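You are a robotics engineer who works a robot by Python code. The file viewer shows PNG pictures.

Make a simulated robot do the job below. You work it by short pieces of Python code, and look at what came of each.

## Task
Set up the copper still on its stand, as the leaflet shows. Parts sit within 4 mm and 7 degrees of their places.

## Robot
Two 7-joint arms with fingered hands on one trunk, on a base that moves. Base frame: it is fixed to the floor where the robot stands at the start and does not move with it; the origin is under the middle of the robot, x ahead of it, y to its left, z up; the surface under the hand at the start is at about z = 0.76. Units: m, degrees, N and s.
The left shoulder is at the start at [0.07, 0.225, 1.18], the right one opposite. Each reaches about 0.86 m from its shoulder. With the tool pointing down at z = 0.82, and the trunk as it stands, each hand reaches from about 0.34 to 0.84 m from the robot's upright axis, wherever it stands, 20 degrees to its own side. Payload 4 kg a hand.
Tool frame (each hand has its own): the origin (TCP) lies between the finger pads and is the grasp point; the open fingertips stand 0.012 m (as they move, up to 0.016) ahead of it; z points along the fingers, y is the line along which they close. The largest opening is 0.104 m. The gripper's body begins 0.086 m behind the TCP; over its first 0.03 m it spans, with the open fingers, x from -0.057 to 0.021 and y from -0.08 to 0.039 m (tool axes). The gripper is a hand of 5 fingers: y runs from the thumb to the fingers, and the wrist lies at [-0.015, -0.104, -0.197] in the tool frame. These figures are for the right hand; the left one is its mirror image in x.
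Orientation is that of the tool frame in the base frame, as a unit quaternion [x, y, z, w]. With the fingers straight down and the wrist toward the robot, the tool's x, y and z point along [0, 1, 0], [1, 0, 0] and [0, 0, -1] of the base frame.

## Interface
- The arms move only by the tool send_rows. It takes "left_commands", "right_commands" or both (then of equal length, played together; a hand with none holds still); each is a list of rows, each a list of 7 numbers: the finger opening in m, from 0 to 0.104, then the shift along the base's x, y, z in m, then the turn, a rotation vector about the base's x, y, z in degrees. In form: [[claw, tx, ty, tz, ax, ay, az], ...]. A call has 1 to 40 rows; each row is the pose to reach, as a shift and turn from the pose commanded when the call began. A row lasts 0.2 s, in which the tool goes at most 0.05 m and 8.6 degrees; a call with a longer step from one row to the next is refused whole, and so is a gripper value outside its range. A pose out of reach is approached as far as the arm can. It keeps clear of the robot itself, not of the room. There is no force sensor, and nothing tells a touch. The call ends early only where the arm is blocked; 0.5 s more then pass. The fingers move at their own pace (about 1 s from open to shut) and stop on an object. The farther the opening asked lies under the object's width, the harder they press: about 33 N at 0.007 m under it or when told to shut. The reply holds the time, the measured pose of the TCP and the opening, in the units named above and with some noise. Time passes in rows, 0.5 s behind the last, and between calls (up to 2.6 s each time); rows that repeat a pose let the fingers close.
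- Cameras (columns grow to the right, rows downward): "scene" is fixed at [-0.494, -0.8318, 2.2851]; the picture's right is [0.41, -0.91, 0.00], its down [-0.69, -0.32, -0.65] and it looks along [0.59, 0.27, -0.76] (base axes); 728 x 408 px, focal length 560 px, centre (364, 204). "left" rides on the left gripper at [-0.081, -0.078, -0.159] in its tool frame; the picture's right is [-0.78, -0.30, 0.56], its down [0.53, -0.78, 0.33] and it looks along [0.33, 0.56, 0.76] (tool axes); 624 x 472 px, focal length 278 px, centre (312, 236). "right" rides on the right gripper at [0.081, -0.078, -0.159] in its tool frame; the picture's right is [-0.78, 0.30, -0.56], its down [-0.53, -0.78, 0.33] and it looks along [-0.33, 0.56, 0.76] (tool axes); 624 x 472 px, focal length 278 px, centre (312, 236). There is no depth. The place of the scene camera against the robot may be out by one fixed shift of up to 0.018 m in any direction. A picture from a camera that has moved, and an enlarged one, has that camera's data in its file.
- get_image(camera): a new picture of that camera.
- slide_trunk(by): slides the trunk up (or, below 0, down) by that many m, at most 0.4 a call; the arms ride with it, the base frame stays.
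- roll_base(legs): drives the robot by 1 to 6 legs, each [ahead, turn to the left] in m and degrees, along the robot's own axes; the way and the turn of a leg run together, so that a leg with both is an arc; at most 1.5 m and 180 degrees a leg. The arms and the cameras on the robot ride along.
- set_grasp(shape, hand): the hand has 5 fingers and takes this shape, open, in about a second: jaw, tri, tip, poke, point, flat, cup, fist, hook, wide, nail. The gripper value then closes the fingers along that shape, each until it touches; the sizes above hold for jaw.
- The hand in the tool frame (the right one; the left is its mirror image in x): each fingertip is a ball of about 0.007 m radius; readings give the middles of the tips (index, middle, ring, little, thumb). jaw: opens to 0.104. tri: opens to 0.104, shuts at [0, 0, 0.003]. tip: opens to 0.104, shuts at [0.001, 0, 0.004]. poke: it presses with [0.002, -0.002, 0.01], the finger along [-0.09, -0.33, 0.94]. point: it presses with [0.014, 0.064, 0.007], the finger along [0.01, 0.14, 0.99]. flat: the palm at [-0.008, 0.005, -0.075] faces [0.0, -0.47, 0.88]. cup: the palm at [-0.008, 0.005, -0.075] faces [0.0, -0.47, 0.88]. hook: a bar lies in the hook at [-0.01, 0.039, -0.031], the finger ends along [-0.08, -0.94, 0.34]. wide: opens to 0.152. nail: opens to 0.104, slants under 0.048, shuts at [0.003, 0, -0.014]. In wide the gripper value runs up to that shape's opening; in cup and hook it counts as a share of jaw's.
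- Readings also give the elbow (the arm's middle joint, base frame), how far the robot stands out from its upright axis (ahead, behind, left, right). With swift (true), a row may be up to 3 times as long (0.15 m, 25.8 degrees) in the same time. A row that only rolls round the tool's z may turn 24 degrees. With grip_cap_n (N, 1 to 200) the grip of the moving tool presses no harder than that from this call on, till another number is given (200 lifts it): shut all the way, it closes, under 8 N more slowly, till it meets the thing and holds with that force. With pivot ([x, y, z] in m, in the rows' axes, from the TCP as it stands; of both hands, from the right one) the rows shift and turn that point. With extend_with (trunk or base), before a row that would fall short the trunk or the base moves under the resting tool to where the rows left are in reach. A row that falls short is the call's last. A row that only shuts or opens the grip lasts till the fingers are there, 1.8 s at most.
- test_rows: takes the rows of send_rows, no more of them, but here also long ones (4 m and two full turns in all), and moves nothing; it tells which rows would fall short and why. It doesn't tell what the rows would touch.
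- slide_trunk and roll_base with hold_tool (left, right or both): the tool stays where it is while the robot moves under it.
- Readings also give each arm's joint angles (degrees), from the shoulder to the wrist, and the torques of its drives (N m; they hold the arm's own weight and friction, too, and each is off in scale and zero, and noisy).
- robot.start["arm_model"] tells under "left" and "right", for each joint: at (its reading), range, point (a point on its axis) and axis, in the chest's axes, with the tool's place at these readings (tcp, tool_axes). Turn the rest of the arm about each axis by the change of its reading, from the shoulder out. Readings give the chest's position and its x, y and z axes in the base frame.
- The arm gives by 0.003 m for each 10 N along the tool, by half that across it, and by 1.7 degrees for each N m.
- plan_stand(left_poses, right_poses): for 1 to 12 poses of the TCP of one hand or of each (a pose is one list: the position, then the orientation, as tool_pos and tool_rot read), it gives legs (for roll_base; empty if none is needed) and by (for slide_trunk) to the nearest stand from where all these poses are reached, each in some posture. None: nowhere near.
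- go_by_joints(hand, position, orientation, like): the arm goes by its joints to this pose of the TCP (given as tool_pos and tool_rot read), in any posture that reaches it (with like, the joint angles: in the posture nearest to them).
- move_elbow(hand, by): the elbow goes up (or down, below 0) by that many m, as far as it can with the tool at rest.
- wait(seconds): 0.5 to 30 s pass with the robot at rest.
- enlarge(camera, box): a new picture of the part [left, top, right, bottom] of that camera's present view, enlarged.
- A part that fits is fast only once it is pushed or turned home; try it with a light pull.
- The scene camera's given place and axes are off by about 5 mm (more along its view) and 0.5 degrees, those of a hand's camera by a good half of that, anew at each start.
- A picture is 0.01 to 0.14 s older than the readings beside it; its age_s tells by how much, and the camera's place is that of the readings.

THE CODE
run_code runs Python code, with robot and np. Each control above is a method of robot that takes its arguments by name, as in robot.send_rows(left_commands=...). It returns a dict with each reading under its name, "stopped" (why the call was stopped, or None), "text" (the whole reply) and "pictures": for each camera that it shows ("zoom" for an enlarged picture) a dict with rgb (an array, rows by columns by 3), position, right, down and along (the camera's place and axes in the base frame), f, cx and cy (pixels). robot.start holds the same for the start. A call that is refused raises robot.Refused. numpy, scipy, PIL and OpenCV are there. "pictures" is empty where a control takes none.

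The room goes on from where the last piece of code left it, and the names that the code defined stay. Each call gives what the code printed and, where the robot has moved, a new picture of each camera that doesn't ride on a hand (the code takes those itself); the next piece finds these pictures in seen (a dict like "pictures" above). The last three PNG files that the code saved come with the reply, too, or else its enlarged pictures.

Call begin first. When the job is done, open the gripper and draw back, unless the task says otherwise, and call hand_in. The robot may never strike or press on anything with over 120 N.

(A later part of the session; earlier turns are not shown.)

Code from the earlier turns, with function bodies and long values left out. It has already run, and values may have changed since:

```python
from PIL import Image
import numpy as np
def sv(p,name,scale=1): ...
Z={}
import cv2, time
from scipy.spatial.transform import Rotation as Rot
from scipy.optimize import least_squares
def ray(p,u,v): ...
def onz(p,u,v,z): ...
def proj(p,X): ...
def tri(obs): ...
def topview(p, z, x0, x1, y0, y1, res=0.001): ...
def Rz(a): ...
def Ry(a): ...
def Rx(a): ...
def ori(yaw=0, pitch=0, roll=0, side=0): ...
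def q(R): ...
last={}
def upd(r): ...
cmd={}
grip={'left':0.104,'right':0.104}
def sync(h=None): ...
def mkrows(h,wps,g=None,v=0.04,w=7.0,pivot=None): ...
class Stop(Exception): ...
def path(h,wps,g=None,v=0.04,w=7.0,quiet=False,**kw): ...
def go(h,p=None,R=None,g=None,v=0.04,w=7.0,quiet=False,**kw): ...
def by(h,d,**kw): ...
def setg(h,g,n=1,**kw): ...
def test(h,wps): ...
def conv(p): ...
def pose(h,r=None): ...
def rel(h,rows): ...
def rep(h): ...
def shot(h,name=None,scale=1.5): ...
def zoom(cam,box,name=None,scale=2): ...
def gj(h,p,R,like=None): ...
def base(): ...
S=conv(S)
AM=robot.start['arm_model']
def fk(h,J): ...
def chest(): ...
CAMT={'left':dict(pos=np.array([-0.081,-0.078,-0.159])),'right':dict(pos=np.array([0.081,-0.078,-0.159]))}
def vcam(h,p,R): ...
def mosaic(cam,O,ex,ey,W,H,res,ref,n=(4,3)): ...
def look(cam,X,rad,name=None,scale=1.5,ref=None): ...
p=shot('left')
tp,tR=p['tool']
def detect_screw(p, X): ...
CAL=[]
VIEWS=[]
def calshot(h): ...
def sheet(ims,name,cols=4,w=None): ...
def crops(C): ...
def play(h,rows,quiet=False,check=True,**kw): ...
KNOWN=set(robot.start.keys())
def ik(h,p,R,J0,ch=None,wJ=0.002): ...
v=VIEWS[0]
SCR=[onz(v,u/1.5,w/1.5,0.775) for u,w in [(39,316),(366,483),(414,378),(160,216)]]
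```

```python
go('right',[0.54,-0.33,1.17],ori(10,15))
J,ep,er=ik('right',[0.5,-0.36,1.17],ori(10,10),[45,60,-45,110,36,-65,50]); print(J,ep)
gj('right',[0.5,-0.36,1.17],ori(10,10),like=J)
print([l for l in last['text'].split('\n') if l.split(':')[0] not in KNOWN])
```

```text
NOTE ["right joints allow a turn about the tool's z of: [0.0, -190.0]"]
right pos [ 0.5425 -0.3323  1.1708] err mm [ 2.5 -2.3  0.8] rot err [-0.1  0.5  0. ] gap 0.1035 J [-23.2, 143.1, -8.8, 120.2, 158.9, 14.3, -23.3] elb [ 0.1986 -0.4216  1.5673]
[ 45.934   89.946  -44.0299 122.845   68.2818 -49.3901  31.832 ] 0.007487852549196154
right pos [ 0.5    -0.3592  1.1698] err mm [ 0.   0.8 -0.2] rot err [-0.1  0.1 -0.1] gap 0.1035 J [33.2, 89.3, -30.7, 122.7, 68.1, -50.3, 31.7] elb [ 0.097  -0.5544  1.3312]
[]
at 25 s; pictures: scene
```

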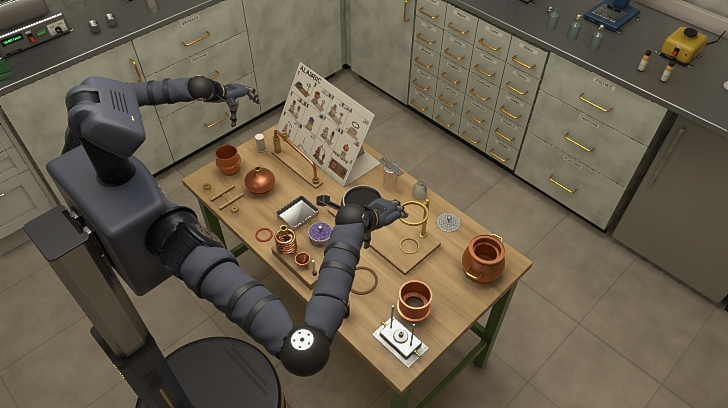

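```python
upd(robot.move_elbow(hand='right',by=-0.12)); rep('right')
CAL=[]; VIEWS=[]
calshot('right')
for P,R in [([0.62,-0.25,1.12],ori(0,0)),([0.6,-0.33,1.05],ori(30,0)),([0.68,-0.33,1.1],ori(60,-5)),([0.55,-0.25,1.0],ori(10,15)),([0.58,-0.15,1.05],ori(-25,10)),([0.62,-0.15,1.0],ori(0,-10,0,-10)),([0.6,-0.25,1.05],ori(15,30,0,20))]:
    try:
        go('right',P,R); upd(robot.wait(seconds=0.5)); calshot('right')
    except Stop as e: print(e)
sheet(crops(CAL),'a.png',10)
sheet([v['rgb'] for v in VIEWS if v['cam']=='right'],'b.png',3)
```

```text
right pos [ 0.5001 -0.3595  1.1697] err mm [ 0.1 -0.3 -0.1] rot err [ 0.  -0.2  0. ] gap 0.1035 J [9.3, 68.9, 5.6, 122.6, 62.7, -69.7, 21.3] elb [ 0.1154 -0.5357  1.2231]
right found [0, 1, 2]
NOTE ["right joints allow a turn about the tool's z of: [50.0, -130.0]"]
right pos [ 0.6206 -0.2512  1.1207] err mm [ 0.6 -1.2  0.7] rot err [-0.2 -0.3  0.1] gap 0.1035 J [49.1, 38.3, -32.9, 99.2, 37.9, -88.5, 31.7] elb [ 0.2883 -0.4173  1.1746]
right found [0, 1, 2, 3]
NOTE ["right joints allow a turn about the tool's z of: [100.0, -100.0]"]
right pos [ 0.6006 -0.3309  1.0498] err mm [ 0.6 -0.9 -0.2] rot err [ 0.3 -0.2  0.2] gap 0.1035 J [37.6, 50.0, -26.3, 89.0, 66.3, -69.2, -13.5] elb [ 0.2264 -0.4684  1.1723]
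right found [0, 1, 2]
NOTE ["right joints allow a turn about the tool's z of: [170.0, -10.0]"]
right pos [ 0.681  -0.3307  1.1019] err mm [ 1.  -0.7  1.9] rot err [ 0.5 -0.  -0.1] gap 0.1035 J [69.2, 32.4, -35.2, 43.3, 74.0, -87.5, -59.7] elb [ 0.3479 -0.3887  1.2485]
right found [0, 1, 2]
NOTE ["right joints allow a turn about the tool's z of: [110.0, -210.0]"]
right pos [ 0.5506 -0.25    1.0033] err mm [0.6 0.  3.3] rot err [0.1 0.1 0.2] gap 0.1035 J [11.6, 44.2, -20.9, 115.1, 25.0, -56.8, 27.7] elb [ 0.1426 -0.4491  1.1039]
right found [0, 1, 2]
NOTE ["right joints allow a turn about the tool's z of: [50.0, -250.0]"]
right pos [ 0.5807 -0.1505  1.0511] err mm [ 0.7 -0.5  1.1] rot err [-0.1 -0.1  0. ] gap 0.1035 J [30.4, 12.6, -32.4, 108.1, -12.4, -100.2, 51.1] elb [ 0.2533 -0.2871  1.0642]
right found [0, 1, 2, 3]
NOTE ["right joints allow a turn about the tool's z of: [100.0, -100.0]"]
right pos [ 0.618  -0.1495  0.9996] err mm [-2.   0.5 -0.4] rot err [ 0.  -0.1  0.3] gap 0.1035 J [41.3, 12.0, -31.9, 84.4, 9.6, -94.7, 25.0] elb [ 0.301  -0.2792  1.1002]
right found [0, 1, 3]
NOTE ["right joints allow a turn about the tool's z of: [120.0, -180.0]"]
right pos [ 0.6007 -0.2503  1.0503] err mm [ 0.7 -0.3  0.3] rot err [ 0.1 -0.3 -0. ] gap 0.1035 J [9.1, 34.1, -3.8, 105.1, 51.2, -41.7, 6.9] elb [ 0.1377 -0.4074  1.0678]
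right found [0, 1]
at 43 s; pictures: scene, a.png, b.png
```

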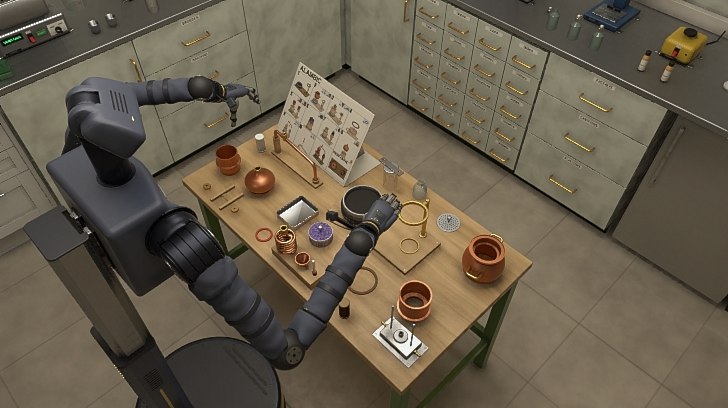

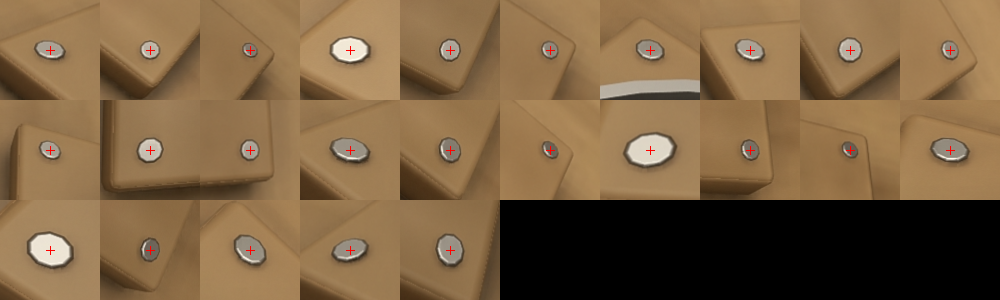

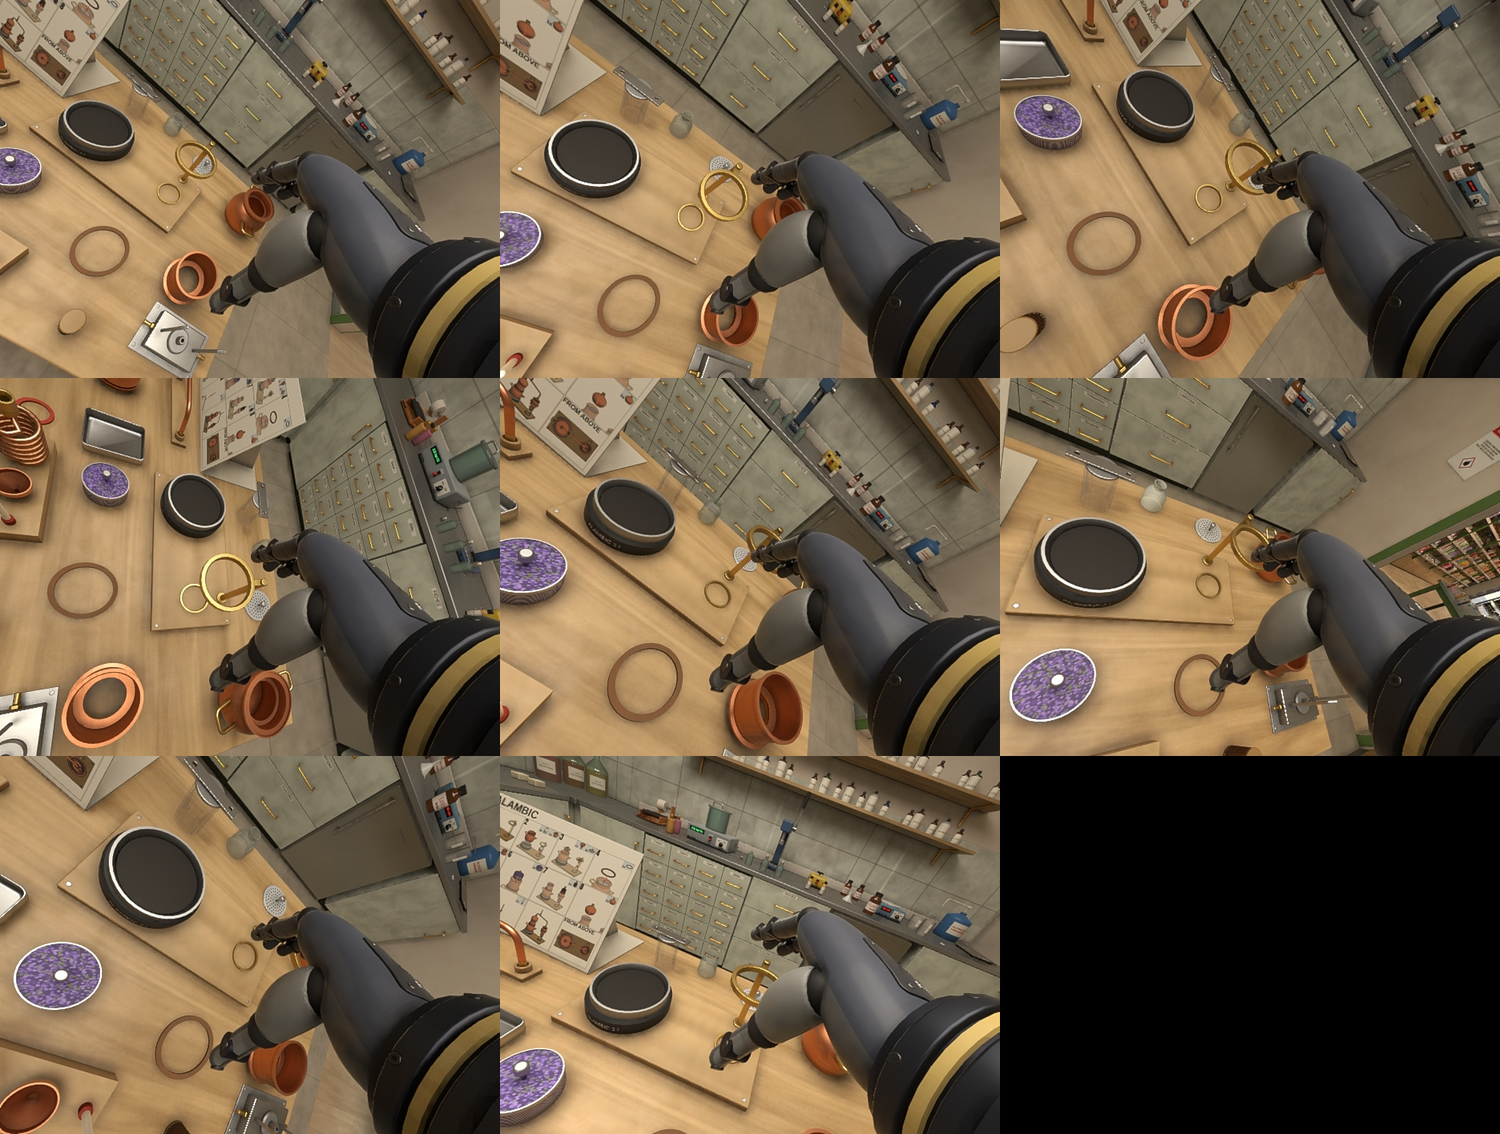

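```python
KNOWN|={"right joints allow a turn about the tool's z of","left joints allow a turn about the tool's z of"}
go('right',[0.42,-0.5,1.08],ori(0,10))
upd(robot.move_elbow(hand='left',by=-0.08))
go('left',[0.55,0.2,1.12],ori(0,0))
for P,R in [([0.62,0.05,1.12],ori(0,0)),([0.6,0.08,1.05],ori(-30,0)),([0.66,0.03,1.12],ori(-55,-5)),([0.55,-0.03,1.0],ori(-10,15)),([0.58,-0.05,1.05],ori(10,10)),([0.62,-0.05,1.0],ori(-10,-10,0,10)),([0.6,0.0,1.05],ori(-15,30,0,-20))]:
    try:
        go('left',P,R); upd(robot.wait(seconds=0.5)); calshot('left')
    except Stop as e: print(e)
go('left',[0.45,0.4,1.1],ori(0,10))
# scene
SCRs=[onz(Z['M2'],u/2,v/2,0.775) for u,v in [(618,169),(1048,523),(1237,364)]]
VIEWS.append(shot('scene'))
for i,X in enumerate(SCRs):
    p=look('scene',X,0.015); uv=detect_screw(p,X); print(uv)
    if uv is not None: CAL.append(('scene',len(VIEWS)-1,i,p,uv))
sheet(crops(CAL),'a.png',12)
def bundle(mode):
    def cam(x,h,p):
        k={'right':0,'left':6,'scene':12}[h]; dx=x[k:k+6]
        if h=='scene' or mode=='cam':
            C=np.stack([p['right'],p['down'],p['along']],1); o=p['position']
        else:
            tp,tR=p['tool'] if mode=='tool' else p['cmd']
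            C=tR@CAMT[h]['R']; o=tp+tR@CAMT[h]['pos']
        C2=C@Rot.from_rotvec(dx[3:]).as_matrix()
        return dict(position=o+C@dx[:3],right=C2[:,0],down=C2[:,1],along=C2[:,2],f=p['f'],cx=p['cx'],cy=p['cy'])
    def f(x):
        res=[]
        for h,vi,i,p,uv in CAL:
            c=cam(x,h,p); X=x[18+3*i:21+3*i]; d=np.linalg.norm(X-c['position'])
            res+=list((proj(c,X)-uv)/p['f']*((X-c['position'])@c['along'])*1000)
        return np.r_[res,x[0:3]/0.004*.5,x[3:6]/0.006*.5,x[6:9]/0.004*.5,x[9:12]/0.006*.5,x[12:15]/0.015*.5,x[15:18]/0.009*.5]
    s=least_squares(f,np.r_[np.zeros(18),np.ravel(SCR)]); r=f(s.x)[:-18].reshape(-1,2)
    print(mode,'rms mm',np.sqrt((r**2).mean())); print(s.x[:18].reshape(3,6)); print(s.x[18:].reshape(4,3))
    return s.x,r
for m in ('cam','tool','cmd'): x,r=bundle(m)
```

```text
right pos [ 0.4246 -0.5018  1.0813] err mm [ 4.6 -1.8  1.3] rot err [ 0.1 -0.5  0.4] gap 0.1035 J [-30.1, 51.5, 43.9, 116.4, 64.2, -62.3, -2.0] elb [-0.0069 -0.4897  1.1605]
left pos [0.552  0.1989 1.1179] err mm [ 2.  -1.1 -2.1] rot err [ 0.2 -0.1 -0. ] gap 0.1037 J [45.5, 35.6, -35.8, 114.3, 33.9, -97.4, 42.0] elb [0.2758 0.4131 1.1551]
left pos [0.6209 0.0486 1.1177] err mm [ 0.9 -1.4 -2.3] rot err [ 0.4 -0.   0.1] gap 0.1037 J [57.9, 11.8, -48.1, 90.8, 23.3, -96.0, 46.5] elb [0.3531 0.28   1.1714]
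left found [0, 2, 3]
left pos [0.6005 0.0771 1.0464] err mm [ 0.5 -2.9 -3.6] rot err [ 0.3 -0.3  0.2] gap 0.1037 J [48.9, 23.6, -47.0, 93.9, 40.3, -75.8, 17.0] elb [0.3079 0.3464 1.1423]
left found [0, 1, 2, 3]
left pos [0.6617 0.0296 1.1163] err mm [ 1.7 -0.4 -3.7] rot err [ 0.1 -0.1 -0.1] gap 0.1037 J [68.4, 9.5, -47.4, 61.6, 60.6, -79.7, -18.4] elb [0.3763 0.2696 1.2265]
left found [0, 1, 2, 3]
left pos [ 0.5508 -0.0363  0.9963] err mm [ 0.8 -6.3 -3.7] rot err [ 0.1 -0.3  0.2] gap 0.1037 J [35.2, 10.1, -58.6, 100.9, -4.8, -76.6, 52.3] elb [0.2637 0.2697 1.0728]
left found [0, 1, 2]
left pos [ 0.5825 -0.0534  1.0491] err mm [ 2.5 -3.4 -0.9] rot err [0.1 0.3 0.2] gap 0.1037 J [45.6, -3.2, -56.1, 87.8, -6.2, -95.8, 62.3] elb [0.3105 0.1937 1.1133]
left found [0, 2]
left pos [ 0.6203 -0.0535  0.9965] err mm [ 0.3 -3.5 -3.5] rot err [ 0.2 -0.1  0.2] gap 0.1037 J [64.0, -4.2, -69.8, 59.2, 30.3, -82.3, 45.4] elb [0.3649 0.1852 1.2   ]
left found [0, 1, 2]
left pos [ 0.6037 -0.0026  1.0484] err mm [ 3.7 -2.6 -1.6] rot err [-0.   0.1  0. ] gap 0.1037 J [40.4, 26.2, -60.3, 103.4, -0.4, -48.8, 73.8] elb [0.2691 0.3571 1.1099]
left found [0, 1, 2, 3]
left pos [0.4516 0.3989 1.0957] err mm [ 1.6 -1.1 -4.3] rot err [ 0.1 -0.1 -0.3] gap 0.1037 J [36.1, 98.4, -53.7, 127.9, 44.4, -36.8, 56.9] elb [0.0554 0.5535 1.3681]
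[367.3032 203.0893]
[367.0428 207.8007]
[369.1147 206.254 ]
cam rms mm 0.7891915304378456
[[-0.0003  0.0016 -0.0063  0.0048 -0.0023  0.0011]
 [-0.0014  0.0027  0.0021 -0.0005 -0.0068  0.0024]
 [ 0.0084 -0.0018 -0.0172  0.0047  0.0047 -0.0004]]
[[ 0.6656  0.0355  0.7761]
 [ 0.6645 -0.3253  0.7748]
 [ 0.8252 -0.3259  0.7744]
 [ 0.8267  0.0351  0.7752]]
tool rms mm 0.7526105562697654
[[ 0.0017 -0.0013 -0.007  -0.0014 -0.0037 -0.0062]
 [-0.0038  0.0017  0.0042  0.0021  0.0001 -0.0011]
 [ 0.0078 -0.007  -0.0118  0.0023  0.0057 -0.0029]]
[[ 0.6659  0.0333  0.7779]
 [ 0.6652 -0.326   0.7783]
 [ 0.8254 -0.3266  0.7774]
 [ 0.8263  0.0332  0.7765]]
cmd rms mm 1.0945543984164707
[[-0.0012  0.0022 -0.0083  0.0098  0.0032 -0.0088]
 [ 0.0021 -0.0006  0.0043 -0.0015 -0.0078 -0.0017]
 [ 0.0067 -0.003  -0.0055  0.0041  0.0055 -0.0084]]
[[ 0.6642  0.0329  0.778 ]
 [ 0.6643 -0.3256  0.7797]
 [ 0.8239 -0.3252  0.7798]
 [ 0.8219  0.0332  0.781 ]]
at 66 s; pictures: scene, a.png
```

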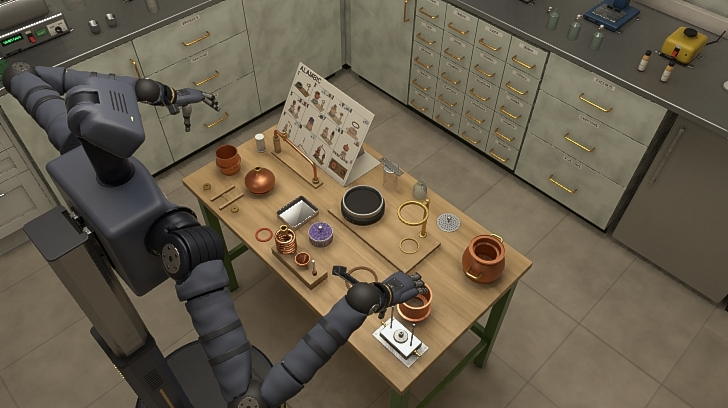

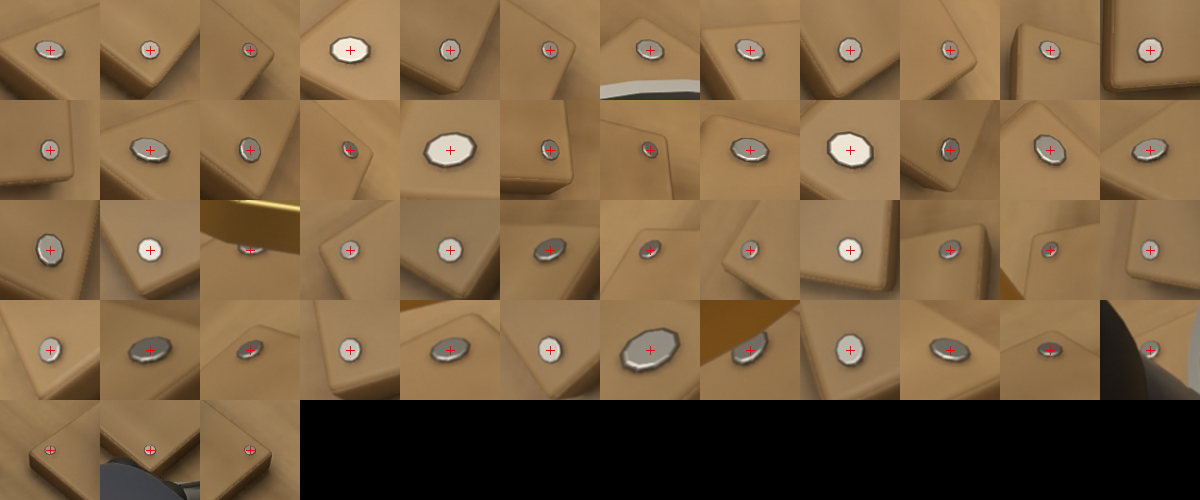

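```python
CAL=[c for k,c in enumerate(CAL) if k not in (26,43,47)]
# nominal camera rotation from averaged readings
for h in ('left','right'):
    Rs=[v['tool'][1].T@np.stack([v['right'],v['down'],v['along']],1) for v in VIEWS if v['cam']==h]
    ps=np.array([v['tool'][1].T@(v['position']-v['tool'][0]) for v in VIEWS if v['cam']==h])
    rr=Rot.from_matrix(np.array(Rs)); m=rr.mean(); CAMT[h]['R']=m.as_matrix(); CAMT[h]['p']=ps.mean(0)
    print(h,ps.mean(0),ps.std(0),np.degrees((rr*m.inv()).as_rotvec()).std(0))
def rawcam(p,a=0.5):
    h=p['cam']; C=Rot.from_matrix(np.stack([p['right'],p['down'],p['along']],1)).as_matrix(); o=p['position']
    if h!='scene':
        tp,tR=p['tool']; C2=tR@CAMT[h]['R']; o2=tp+tR@CAMT[h]['p']
        C=Rot.from_matrix(np.array([C,C2])).mean(weights=[1-a,a]).as_matrix(); o=o*(1-a)+o2*a
    return o,C
def mk(o,C,dx,p):
    C2=C@Rot.from_rotvec(dx[3:]).as_matrix()
    return dict(position=o+C@dx[:3],right=C2[:,0],down=C2[:,1],along=C2[:,2],f=p['f'],cx=p['cx'],cy=p['cy'])
KK={'right':0,'left':6,'scene':12}
def bundle2(a=0.5):
    RC=[rawcam(c[3],a) for c in CAL]; nv=len(VIEWS)
    def f(x):
        res=[]; pv=x[30:].reshape(nv,6)
        for (h,vi,i,p,uv),(o,C) in zip(CAL,RC):
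            c=mk(o,C,x[KK[h]:KK[h]+6]+pv[vi],p); X=x[18+3*i:21+3*i]
            res+=list((proj(c,X)-uv)/p['f']*((X-c['position'])@c['along'])*1000/0.15)
        X=x[18:30].reshape(4,3)
        return np.r_[res,x[0:3]/0.003,x[3:6]/0.005,x[6:9]/0.003,x[9:12]/0.005,x[12:15]/0.015,x[15:18]/0.009,(pv[:,:3]/0.0005).ravel(),(pv[:,3:]/0.0012).ravel(),(X[:,2]-X[:,2].mean())/0.0002]
    s=least_squares(f,np.r_[np.zeros(18),np.ravel(SCR),np.zeros(nv*6)],x_scale=0.001)
    cov=np.linalg.inv(s.jac.T@s.jac)
    print('a',a,'cost',s.cost); print(s.x[:18].reshape(3,6)); print(s.x[18:30].reshape(4,3)); print('sd',np.sqrt(np.diag(cov))[:21]); print(s.x[30:].reshape(nv,6).std(0))
    return s.x
for a in (0,1,0.5): XC=bundle2(a)
```

```text
left [-0.0808 -0.0781 -0.1585] [0.001  0.0007 0.0011] [0.0716 0.0658 0.0712]
right [ 0.0811 -0.0785 -0.16  ] [0.001  0.0008 0.0009] [0.0572 0.0532 0.0804]
a 0 cost 37.10739721345067
[[ 0.0003 -0.0007 -0.0048  0.0011 -0.0021 -0.0016]
 [-0.002   0.0021  0.004   0.0009 -0.0034  0.0013]
 [ 0.0073  0.001  -0.0082  0.006   0.0056 -0.0022]]
[[ 0.6662  0.0338  0.7769]
 [ 0.6648 -0.3255  0.7768]
 [ 0.8244 -0.326   0.7768]
 [ 0.8259  0.0332  0.7768]]
sd [0.0008 0.0006 0.0008 0.0012 0.0012 0.0014 0.0007 0.0007 0.0008 0.0013 0.0013 0.0014 0.0043 0.0051 0.0035 0.0028 0.0025 0.002  0.0005 0.0005 0.0009]
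[0.0004 0.0002 0.0005 0.0006 0.0011 0.001 ]
a 1 cost 30.922019906103333
[[ 0.0012 -0.0012 -0.0061  0.0007 -0.0011 -0.0026]
 [-0.0024  0.0014  0.0031  0.0012 -0.0031  0.0003]
 [ 0.0073 -0.0023 -0.0129  0.0046  0.006  -0.0024]]
[[ 0.6663  0.0332  0.7777]
 [ 0.6651 -0.3266  0.7778]
 [ 0.825  -0.3272  0.7777]
 [ 0.8261  0.0326  0.7777]]
sd [0.0008 0.0006 0.0008 0.0012 0.0012 0.0014 0.0007 0.0007 0.0008 0.0013 0.0013 0.0014 0.0043 0.0051 0.0035 0.0028 0.0025 0.002  0.0005 0.0005 0.0009]
[0.0002 0.0002 0.0005 0.0006 0.001  0.0009]
a 0.5 cost 23.396888225036413
[[ 0.0007 -0.0009 -0.0055  0.0009 -0.0016 -0.0021]
 [-0.0022  0.0018  0.0036  0.0011 -0.0033  0.0008]
 [ 0.0073 -0.0007 -0.0105  0.0053  0.0058 -0.0023]]
[[ 0.6662  0.0335  0.7773]
 [ 0.6649 -0.326   0.7773]
 [ 0.8247 -0.3266  0.7772]
 [ 0.826   0.0329  0.7773]]
sd [0.0008 0.0006 0.0008 0.0012 0.0012 0.0014 0.0007 0.0007 0.0008 0.0013 0.0013 0.0014 0.0043 0.0051 0.0035 0.0028 0.0025 0.002  0.0005 0.0005 0.0009]
[0.0002 0.0002 0.0004 0.0005 0.0009 0.0008]
at 66 s; pictures: none, as the robot has not moved
```

```python
SCR=list(XC[18:30].reshape(4,3))
def cal(p):
    if p.get('cal'): return p
    o,C=rawcam(p); c=mk(o,C,XC[KK[p['cam']]:KK[p['cam']]+6],p); p2=dict(p); p2.update(c); p2['cal']=True; p2['raw']=p; return p2
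_shot,_zoom=shot,zoom
def shot(h,name=None,scale=1.5): return cal(_shot(h,name,scale))
def zoom(cam,box,name=None,scale=2): return cal(_zoom(cam,box,name,scale))
S['cam']='scene'; S=cal(S)
for k in Z: Z[k]['cam']='scene'; Z[k]=cal(Z[k])
VW=[cal(v) for v in VIEWS]
_vcam=vcam
def vcam(h,p,R): return mk(np.array(p)+R@CAMT[h]['p'],R@CAMT[h]['R'],XC[KK[h]:KK[h]+6],dict(f=278,cx=312,cy=236))
OBJ={}
for n,(k,u,v,z) in dict(bucket=('L',476,188,.86),hood=('L',656,281,.86),pipeA=('L',765,100,.84),pipeB=('L',993,348,.785),burner=('R',250,298,.82),botring=('R',520,557,.78),ring=('R',542,362,.95),bottle=('R',590,183,.845),sieve=('R',748,423,.762),pot=('R',973,578,.89),col=('M2',1110,668,.85),gask=('M2',797,585,.762),basket=('M2',557,301,.80),coil=('M2',342,278,.89),fun=('M2',451,457,.83),therm=('M2',515,472,.86)).items():
    OBJ[n]=onz(Z[k],u/2,v/2,z); print(n,OBJ[n])
def circ(c,r,n=120,a0=0,a1=360):
    t=np.radians(np.linspace(a0,a1,n,endpoint=(a1-a0<360))); return np.array(c)+r*np.stack([np.cos(t),np.sin(t),0*t],1)
def draw(p,curves,scale=1.5,cols=[(0,255,0),(0,200,255),(255,0,255),(255,255,0),(255,60,60),(255,255,255)],dots=True):
    im=cv2.resize(np.asarray(p['rgb']).astype(np.uint8),None,fx=scale,fy=scale,interpolation=cv2.INTER_CUBIC)
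    for k,c in enumerate(curves):
        c=np.atleast_2d(c); uv=proj(p,c)*scale-0.5
        for a in uv:
            if np.all(np.abs(a)<5000):
                if len(c)==1: cv2.drawMarker(im,(int(round(a[0])),int(round(a[1]))),cols[k%len(cols)],0,12,1)
                else: cv2.circle(im,(int(a[0]*16),int(a[1]*16)),14,cols[k%len(cols)],-1,cv2.LINE_AA,4)
    return im
def samp(im,uv):
    uv=(uv-0.5).astype(np.float32); return cv2.remap(im,uv[...,0],uv[...,1],cv2.INTER_LINEAR,borderMode=cv2.BORDER_REPLICATE)
def fitcirc(pics,c,r,ws=(0.004,0.002,0.001),fix='',arcs=None,verbose=True,pol=0):
    x=np.r_[c,r].astype(float); free=[i for i,k in enumerate('xyzr') if k not in fix]
    ims=[cv2.GaussianBlur(np.asarray(p['rgb']).astype(np.float32),(0,0),0.8) for p in pics]
    for w in ws:
        obs=[]
        for k,(p,im) in enumerate(zip(pics,ims)):
            t=np.radians(np.arange(0,360,3.0))
            if arcs and arcs[k] is not None: t=np.radians(np.arange(arcs[k][0],arcs[k][1],3.0))
            dirs=np.stack([np.cos(t),np.sin(t),0*t],1); ss=np.linspace(-w,w,41)
            P3=x[:3]+dirs[:,None,:]*(x[3]+ss)[None,:,None]; uv=proj(p,P3); I=samp(im,uv)
            G=np.gradient(I,axis=1); g=np.linalg.norm(G,axis=2)
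            if pol: g=np.maximum(G.sum(2)*pol,0)
            g=g*np.exp(-(ss/w)**2*0.7); j=g.argmax(1); H,W=im.shape[:2]
            ok=(j>0)&(j<40)&(uv[:,20,0]>2)&(uv[:,20,0]<W-2)&(uv[:,20,1]>2)&(uv[:,20,1]<H-2)
            ok&=g.max(1)>0.25*np.median(g.max(1))
            U=uv[np.arange(len(t)),j][ok]
            D=p['along']+p['right']*((U[:,0]-p['cx'])/p['f'])[:,None]+p['down']*((U[:,1]-p['cy'])/p['f'])[:,None]
            obs.append((p['position'],D))
        def f(y):
            xx=x.copy(); xx[free]=y; res=[]
            for o,D in obs:
                Q=o+D*((xx[2]-o[2])/D[:,2])[:,None]; res.append((np.linalg.norm(Q[:,:2]-xx[:2],axis=1)-xx[3])*1000)
            return np.concatenate(res)
        s=least_squares(f,x[free],loss='cauchy',f_scale=max(0.25,w*150),x_scale=0.001); x[free]=s.x
    e=f(s.x)
    if verbose: print('circle',x[:3],'r %.4f'%x[3],'med|e| %.2f inl %.2f'%(np.median(abs(e)),np.mean(abs(e)<0.6)))
    return x
PIC={}
def gather(cam,names,rads={}):
    for n in names:
        rad=rads.get(n,0.075); X=OBJ[n].copy()
        if n not in('ring',): X[2]=(X[2]+0.76)/2
        p=look(cam,X,rad)
        if p is not None: PIC.setdefault(n,[]).append(p)
RAD=dict(pot=0.115,burner=0.1,bottle=0.06,fun=0.05,therm=0.07,botring=0.05,sieve=0.06,hood=0.085)
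gather('scene',list(OBJ),RAD)
upd(robot.move_elbow(hand='left',by=-0.2)); rep('left')
go('right',[0.7,-0.48,1.08],ori(-15,5)); upd(robot.wait(seconds=0.5)); shot('right','a.png'); gather('right',['pot','sieve','bottle','ring','botring','col'],RAD)
go('right',[0.55,-0.55,1.0],ori(0,15)); upd(robot.wait(seconds=0.5)); shot('right','b.png'); gather('right',['pot','sieve','bottle','ring','botring','col','gask','burner'],RAD)
```

```text
bucket [0.529 0.447 0.86 ]
hood [0.5604 0.3028 0.86  ]
pipeA [0.7229 0.404  0.84  ]
pipeB [0.7152 0.1733 0.785 ]
burner [ 0.7467 -0.0459  0.82  ]
botring [ 0.7448 -0.271   0.78  ]
ring [ 0.7479 -0.2687  0.95  ]
bottle [ 0.9449 -0.1386  0.845 ]
sieve [ 0.9284 -0.2904  0.762 ]
pot [ 0.8422 -0.4986  0.89  ]
col [ 0.5821 -0.4397  0.85  ]
gask [ 0.5421 -0.2509  0.762 ]
basket [ 0.5605 -0.0322  0.8   ]
coil [0.4433 0.0055 0.89  ]
fun [ 0.4329 -0.0918  0.83  ]
therm [ 0.439  -0.1408  0.86  ]
left pos [0.4519 0.3992 1.0955] err mm [ 1.9 -0.8 -4.5] rot err [ 0.3 -0.2 -0.1] gap 0.1037 J [137.7, 102.6, -144.6, 128.0, 50.1, -50.2, 39.4] elb [0.0371 0.5499 1.2761]
right pos [ 0.7007 -0.4799  1.08  ] err mm [0.7 0.1 0. ] rot err [0.1 0.2 0.1] gap 0.1036 J [50.9, 42.6, -22.5, 63.6, 37.2, -66.0, 13.2] elb [ 0.2818 -0.4403  1.1936]
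right pos [ 0.5501 -0.5519  0.9997] err mm [ 0.1 -1.9 -0.3] rot err [-0.2 -0.1  0.1] gap 0.1036 J [-1.8, 63.7, 1.6, 84.1, 71.3, -35.3, -9.5] elb [ 0.0933 -0.5217  1.1887]
at 74 s; pictures: scene, a.png, b.png
```

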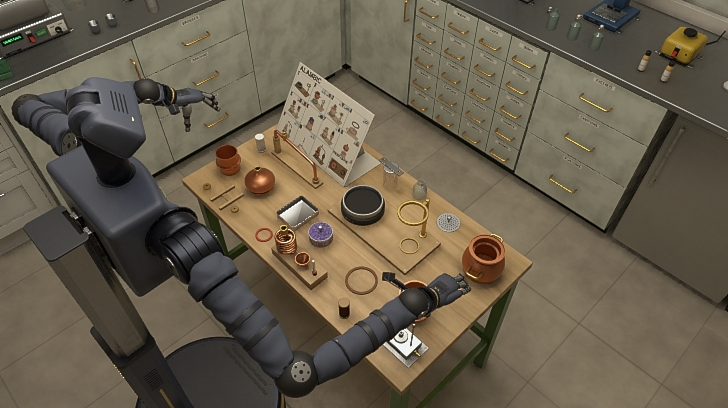

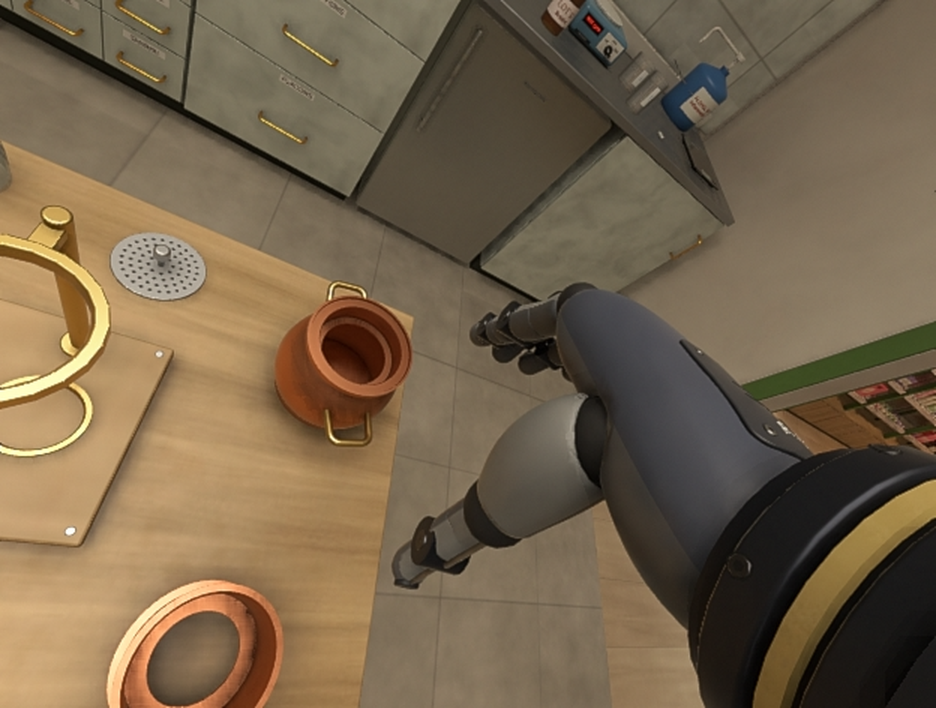

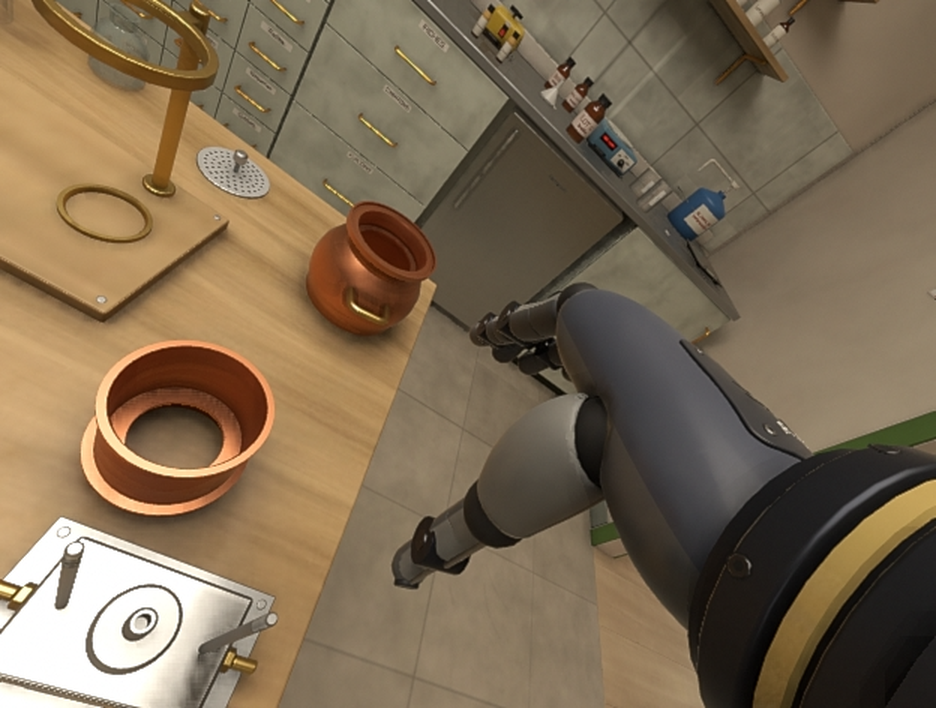

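```python
path('right',[([0.6,-0.45,1.1],ori(0,10)),([0.76,-0.25,1.1],ori(0,10))]); upd(robot.wait(seconds=0.5)); shot('right','a.png'); gather('right',['sieve','bottle','ring','botring','burner'],RAD)
go('right',[0.6,-0.25,1.05],ori(10,10)); upd(robot.wait(seconds=0.5));  gather('right',['sieve','bottle','ring','botring','burner','gask','col'],RAD)
go('right',[0.5,-0.25,1.0],ori(55,-10)); upd(robot.wait(seconds=0.5)); shot('right','b.png'); gather('right',['gask','basket','coil','fun','therm','burner'],RAD)
go('right',[0.42,-0.12,1.02],ori(10,-10)); upd(robot.wait(seconds=0.5)); shot('right','c.png'); gather('right',['gask','basket','coil','fun','therm'],RAD)
```

```text
right pos [ 0.7606 -0.2506  1.0991] err mm [ 0.6 -0.6 -0.9] rot err [-0.1 -0.1 -0.1] gap 0.1036 J [56.7, 24.8, -32.8, 67.7, 28.3, -65.5, 19.7] elb [ 0.3376 -0.3481  1.1796]
right pos [ 0.5987 -0.2501  1.051 ] err mm [-1.3 -0.1  1. ] rot err [ 0.1  0.2 -0.1] gap 0.1036 J [30.1, 43.3, -27.5, 106.7, 34.9, -67.0, 24.8] elb [ 0.2126 -0.4438  1.1314]
right pos [ 0.4974 -0.2506  1.0013] err mm [-2.6 -0.6  1.3] rot err [ 0.5 -0.1 -0.1] gap 0.1036 J [33.4, 51.7, -35.9, 103.8, 70.2, -75.0, -21.2] elb [ 0.2079 -0.4746  1.1629]
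right pos [ 0.42   -0.1186  1.0194] err mm [-0.   1.4 -0.6] rot err [ 0.2 -0.3  0.3] gap 0.1036 J [29.7, 34.6, -44.8, 129.4, 29.3, -100.2, 48.4] elb [ 0.2258 -0.3977  1.1007]
at 86 s; pictures: scene, a.png, b.png, c.png
```

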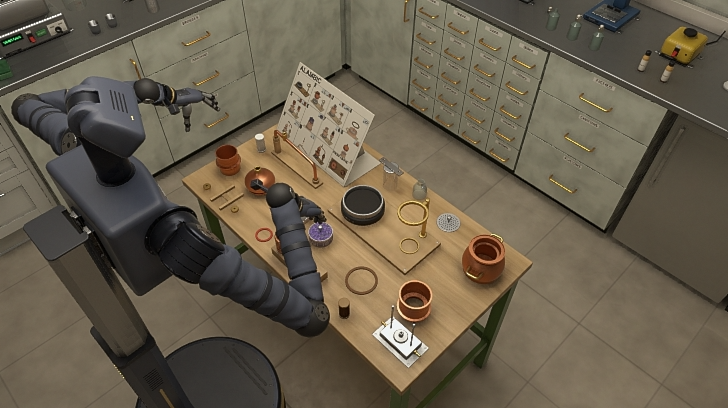

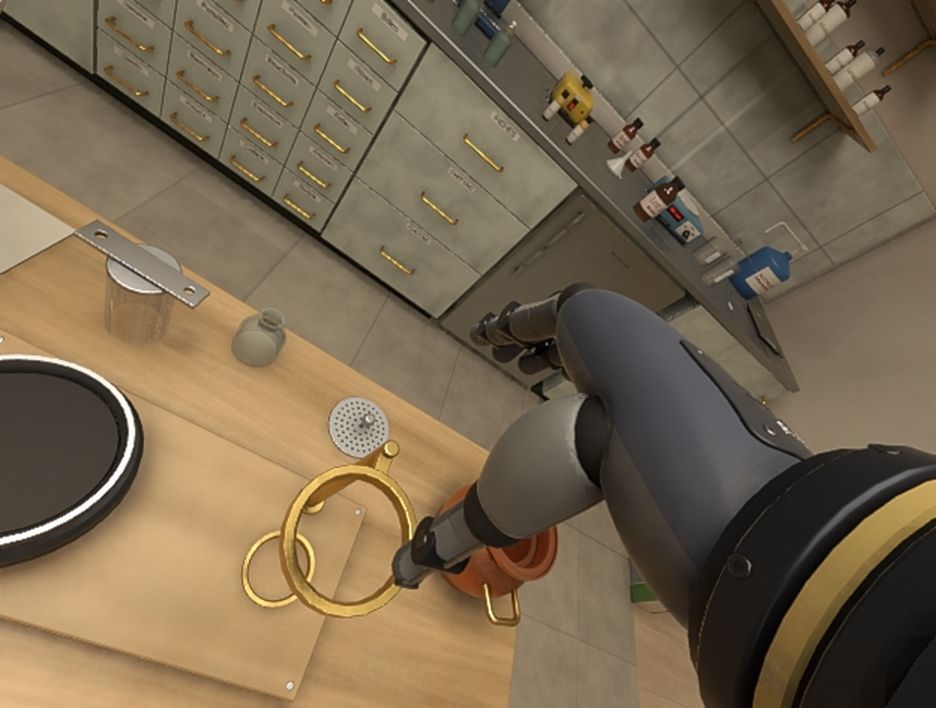

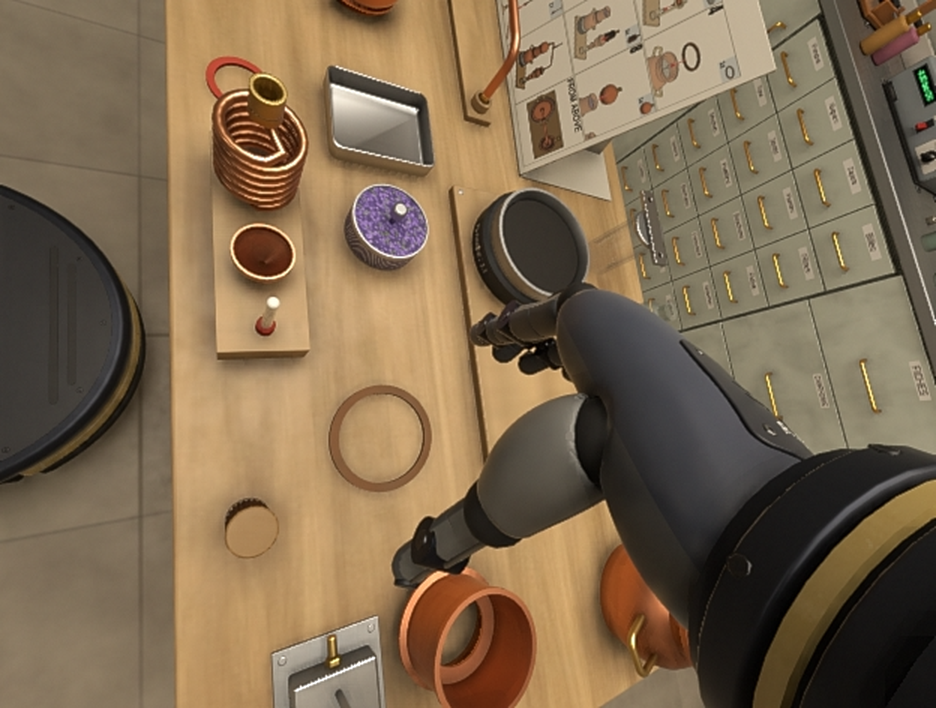

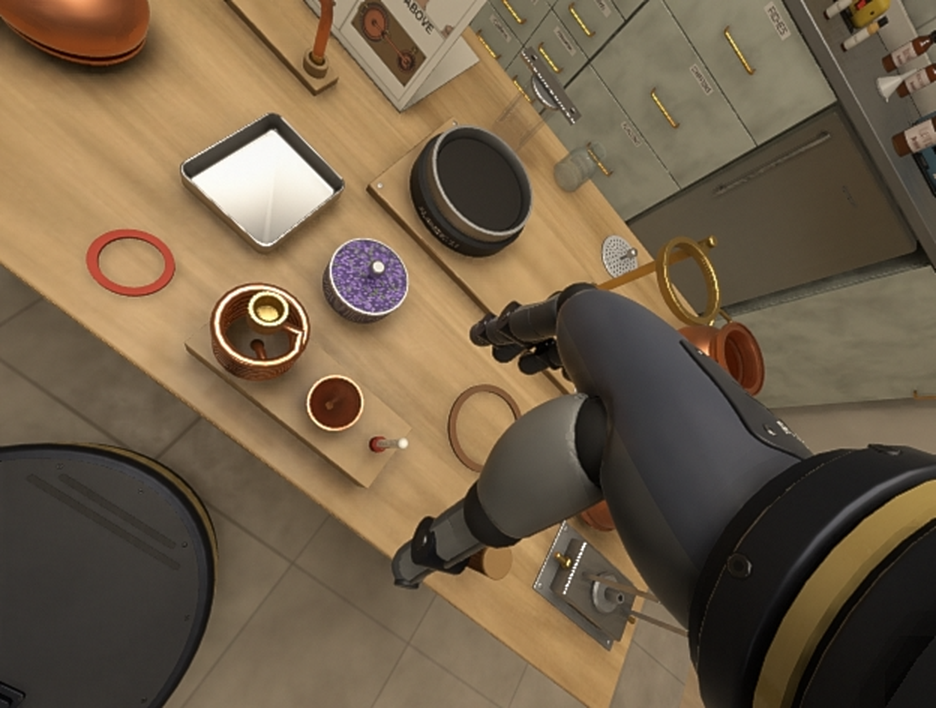

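```python
def gradim(p):
    if 'G' not in p:
        im=cv2.GaussianBlur(np.asarray(p['rgb']).astype(np.float32),(0,0),1.5)
        g=np.sqrt((cv2.Sobel(im,cv2.CV_32F,1,0)**2+cv2.Sobel(im,cv2.CV_32F,0,1)**2).sum(2)); p['G']=np.minimum(g/np.percentile(g,95),1.0).astype(np.float32)
    return p['G']
def coarse(pics,c,r,dz=0.02,dr=0.004,dxy=0.003):
    o=S['position']; c=np.array(c); best=(-1,)
    t=np.radians(np.arange(0,360,6.)); dirs=np.stack([np.cos(t),np.sin(t),0*t],1)
    cs=[]
    for z in np.arange(c[2]-dz,c[2]+dz+1e-6,0.001):
        c1=o+(c-o)*(z-o[2])/(c[2]-o[2])
        for dx in np.arange(-dxy,dxy+1e-6,0.001):
            for dy in np.arange(-dxy,dxy+1e-6,0.001): cs.append(c1+[dx,dy,0])
    cs=np.array(cs)
    for rr in np.arange(r-dr,r+dr+1e-6,0.001):
        P=cs[:,None,:]+dirs[None]*rr; sc=0
        for p in pics: sc=sc+samp(gradim(p),proj(p,P)).mean(1)
        k=sc.argmax()
        if sc[k]>best[0]: best=(sc[k],cs[k],rr)
    return best[1],best[2]
FIT={}
def show(n,circles,name,cols=3,pics=None,scale=1.0): sheet([draw(p,[circ(c[:3],c[3],60) for c in circles],scale) for p in (pics or PIC[n])],name,cols)
for n,r in dict(burner=0.07,botring=0.031,ring=0.05,pot=0.056,col=0.052,gask=0.053,sieve=0.04,basket=0.041,fun=0.025,coil=0.0125,bottle=0.012).items():
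    c,rr=coarse(PIC[n],OBJ[n],r,0.004 if n in('gask','sieve','botring') else 0.02,0.003); print(n,len(PIC[n]),end=' '); FIT[n]=fitcirc(PIC[n],c,rr,ws=(0.0015,0.001))
show('burner',[FIT['burner']],'a.png'); show('ring',[FIT['ring']],'b.png'); show('pot',[FIT['pot']],'c.png')
```

```text
burner 4 circle [ 0.7446 -0.0477  0.827 ] r 0.0681 med|e| 0.30 inl 0.82
botring 5 circle [ 0.7458 -0.2721  0.7796] r 0.0330 med|e| 0.23 inl 0.84
ring 4 circle [ 0.7456 -0.2722  0.9543] r 0.0487 med|e| 0.22 inl 0.91
pot 3 circle [ 0.8571 -0.4921  0.8707] r 0.0559 med|e| 0.21 inl 0.84
col 4 circle [ 0.585  -0.4385  0.8451] r 0.0498 med|e| 0.17 inl 0.90
gask 4 circle [ 0.5402 -0.2511  0.7661] r 0.0530 med|e| 0.12 inl 0.88
sieve 5 circle [ 0.9288 -0.2917  0.7627] r 0.0416 med|e| 0.28 inl 0.81
basket 3 circle [ 0.5626 -0.0299  0.7959] r 0.0399 med|e| 0.16 inl 0.92
fun 3 circle [ 0.4355 -0.0869  0.8212] r 0.0231 med|e| 0.19 inl 0.90
coil 3 circle [ 0.437  -0.0046  0.9043] r 0.0096 med|e| 0.16 inl 0.95
bottle 4 circle [ 0.9534 -0.1323  0.8331] r 0.0135 med|e| 0.21 inl 0.90
at 86 s; pictures: a.png, b.png, c.png
```

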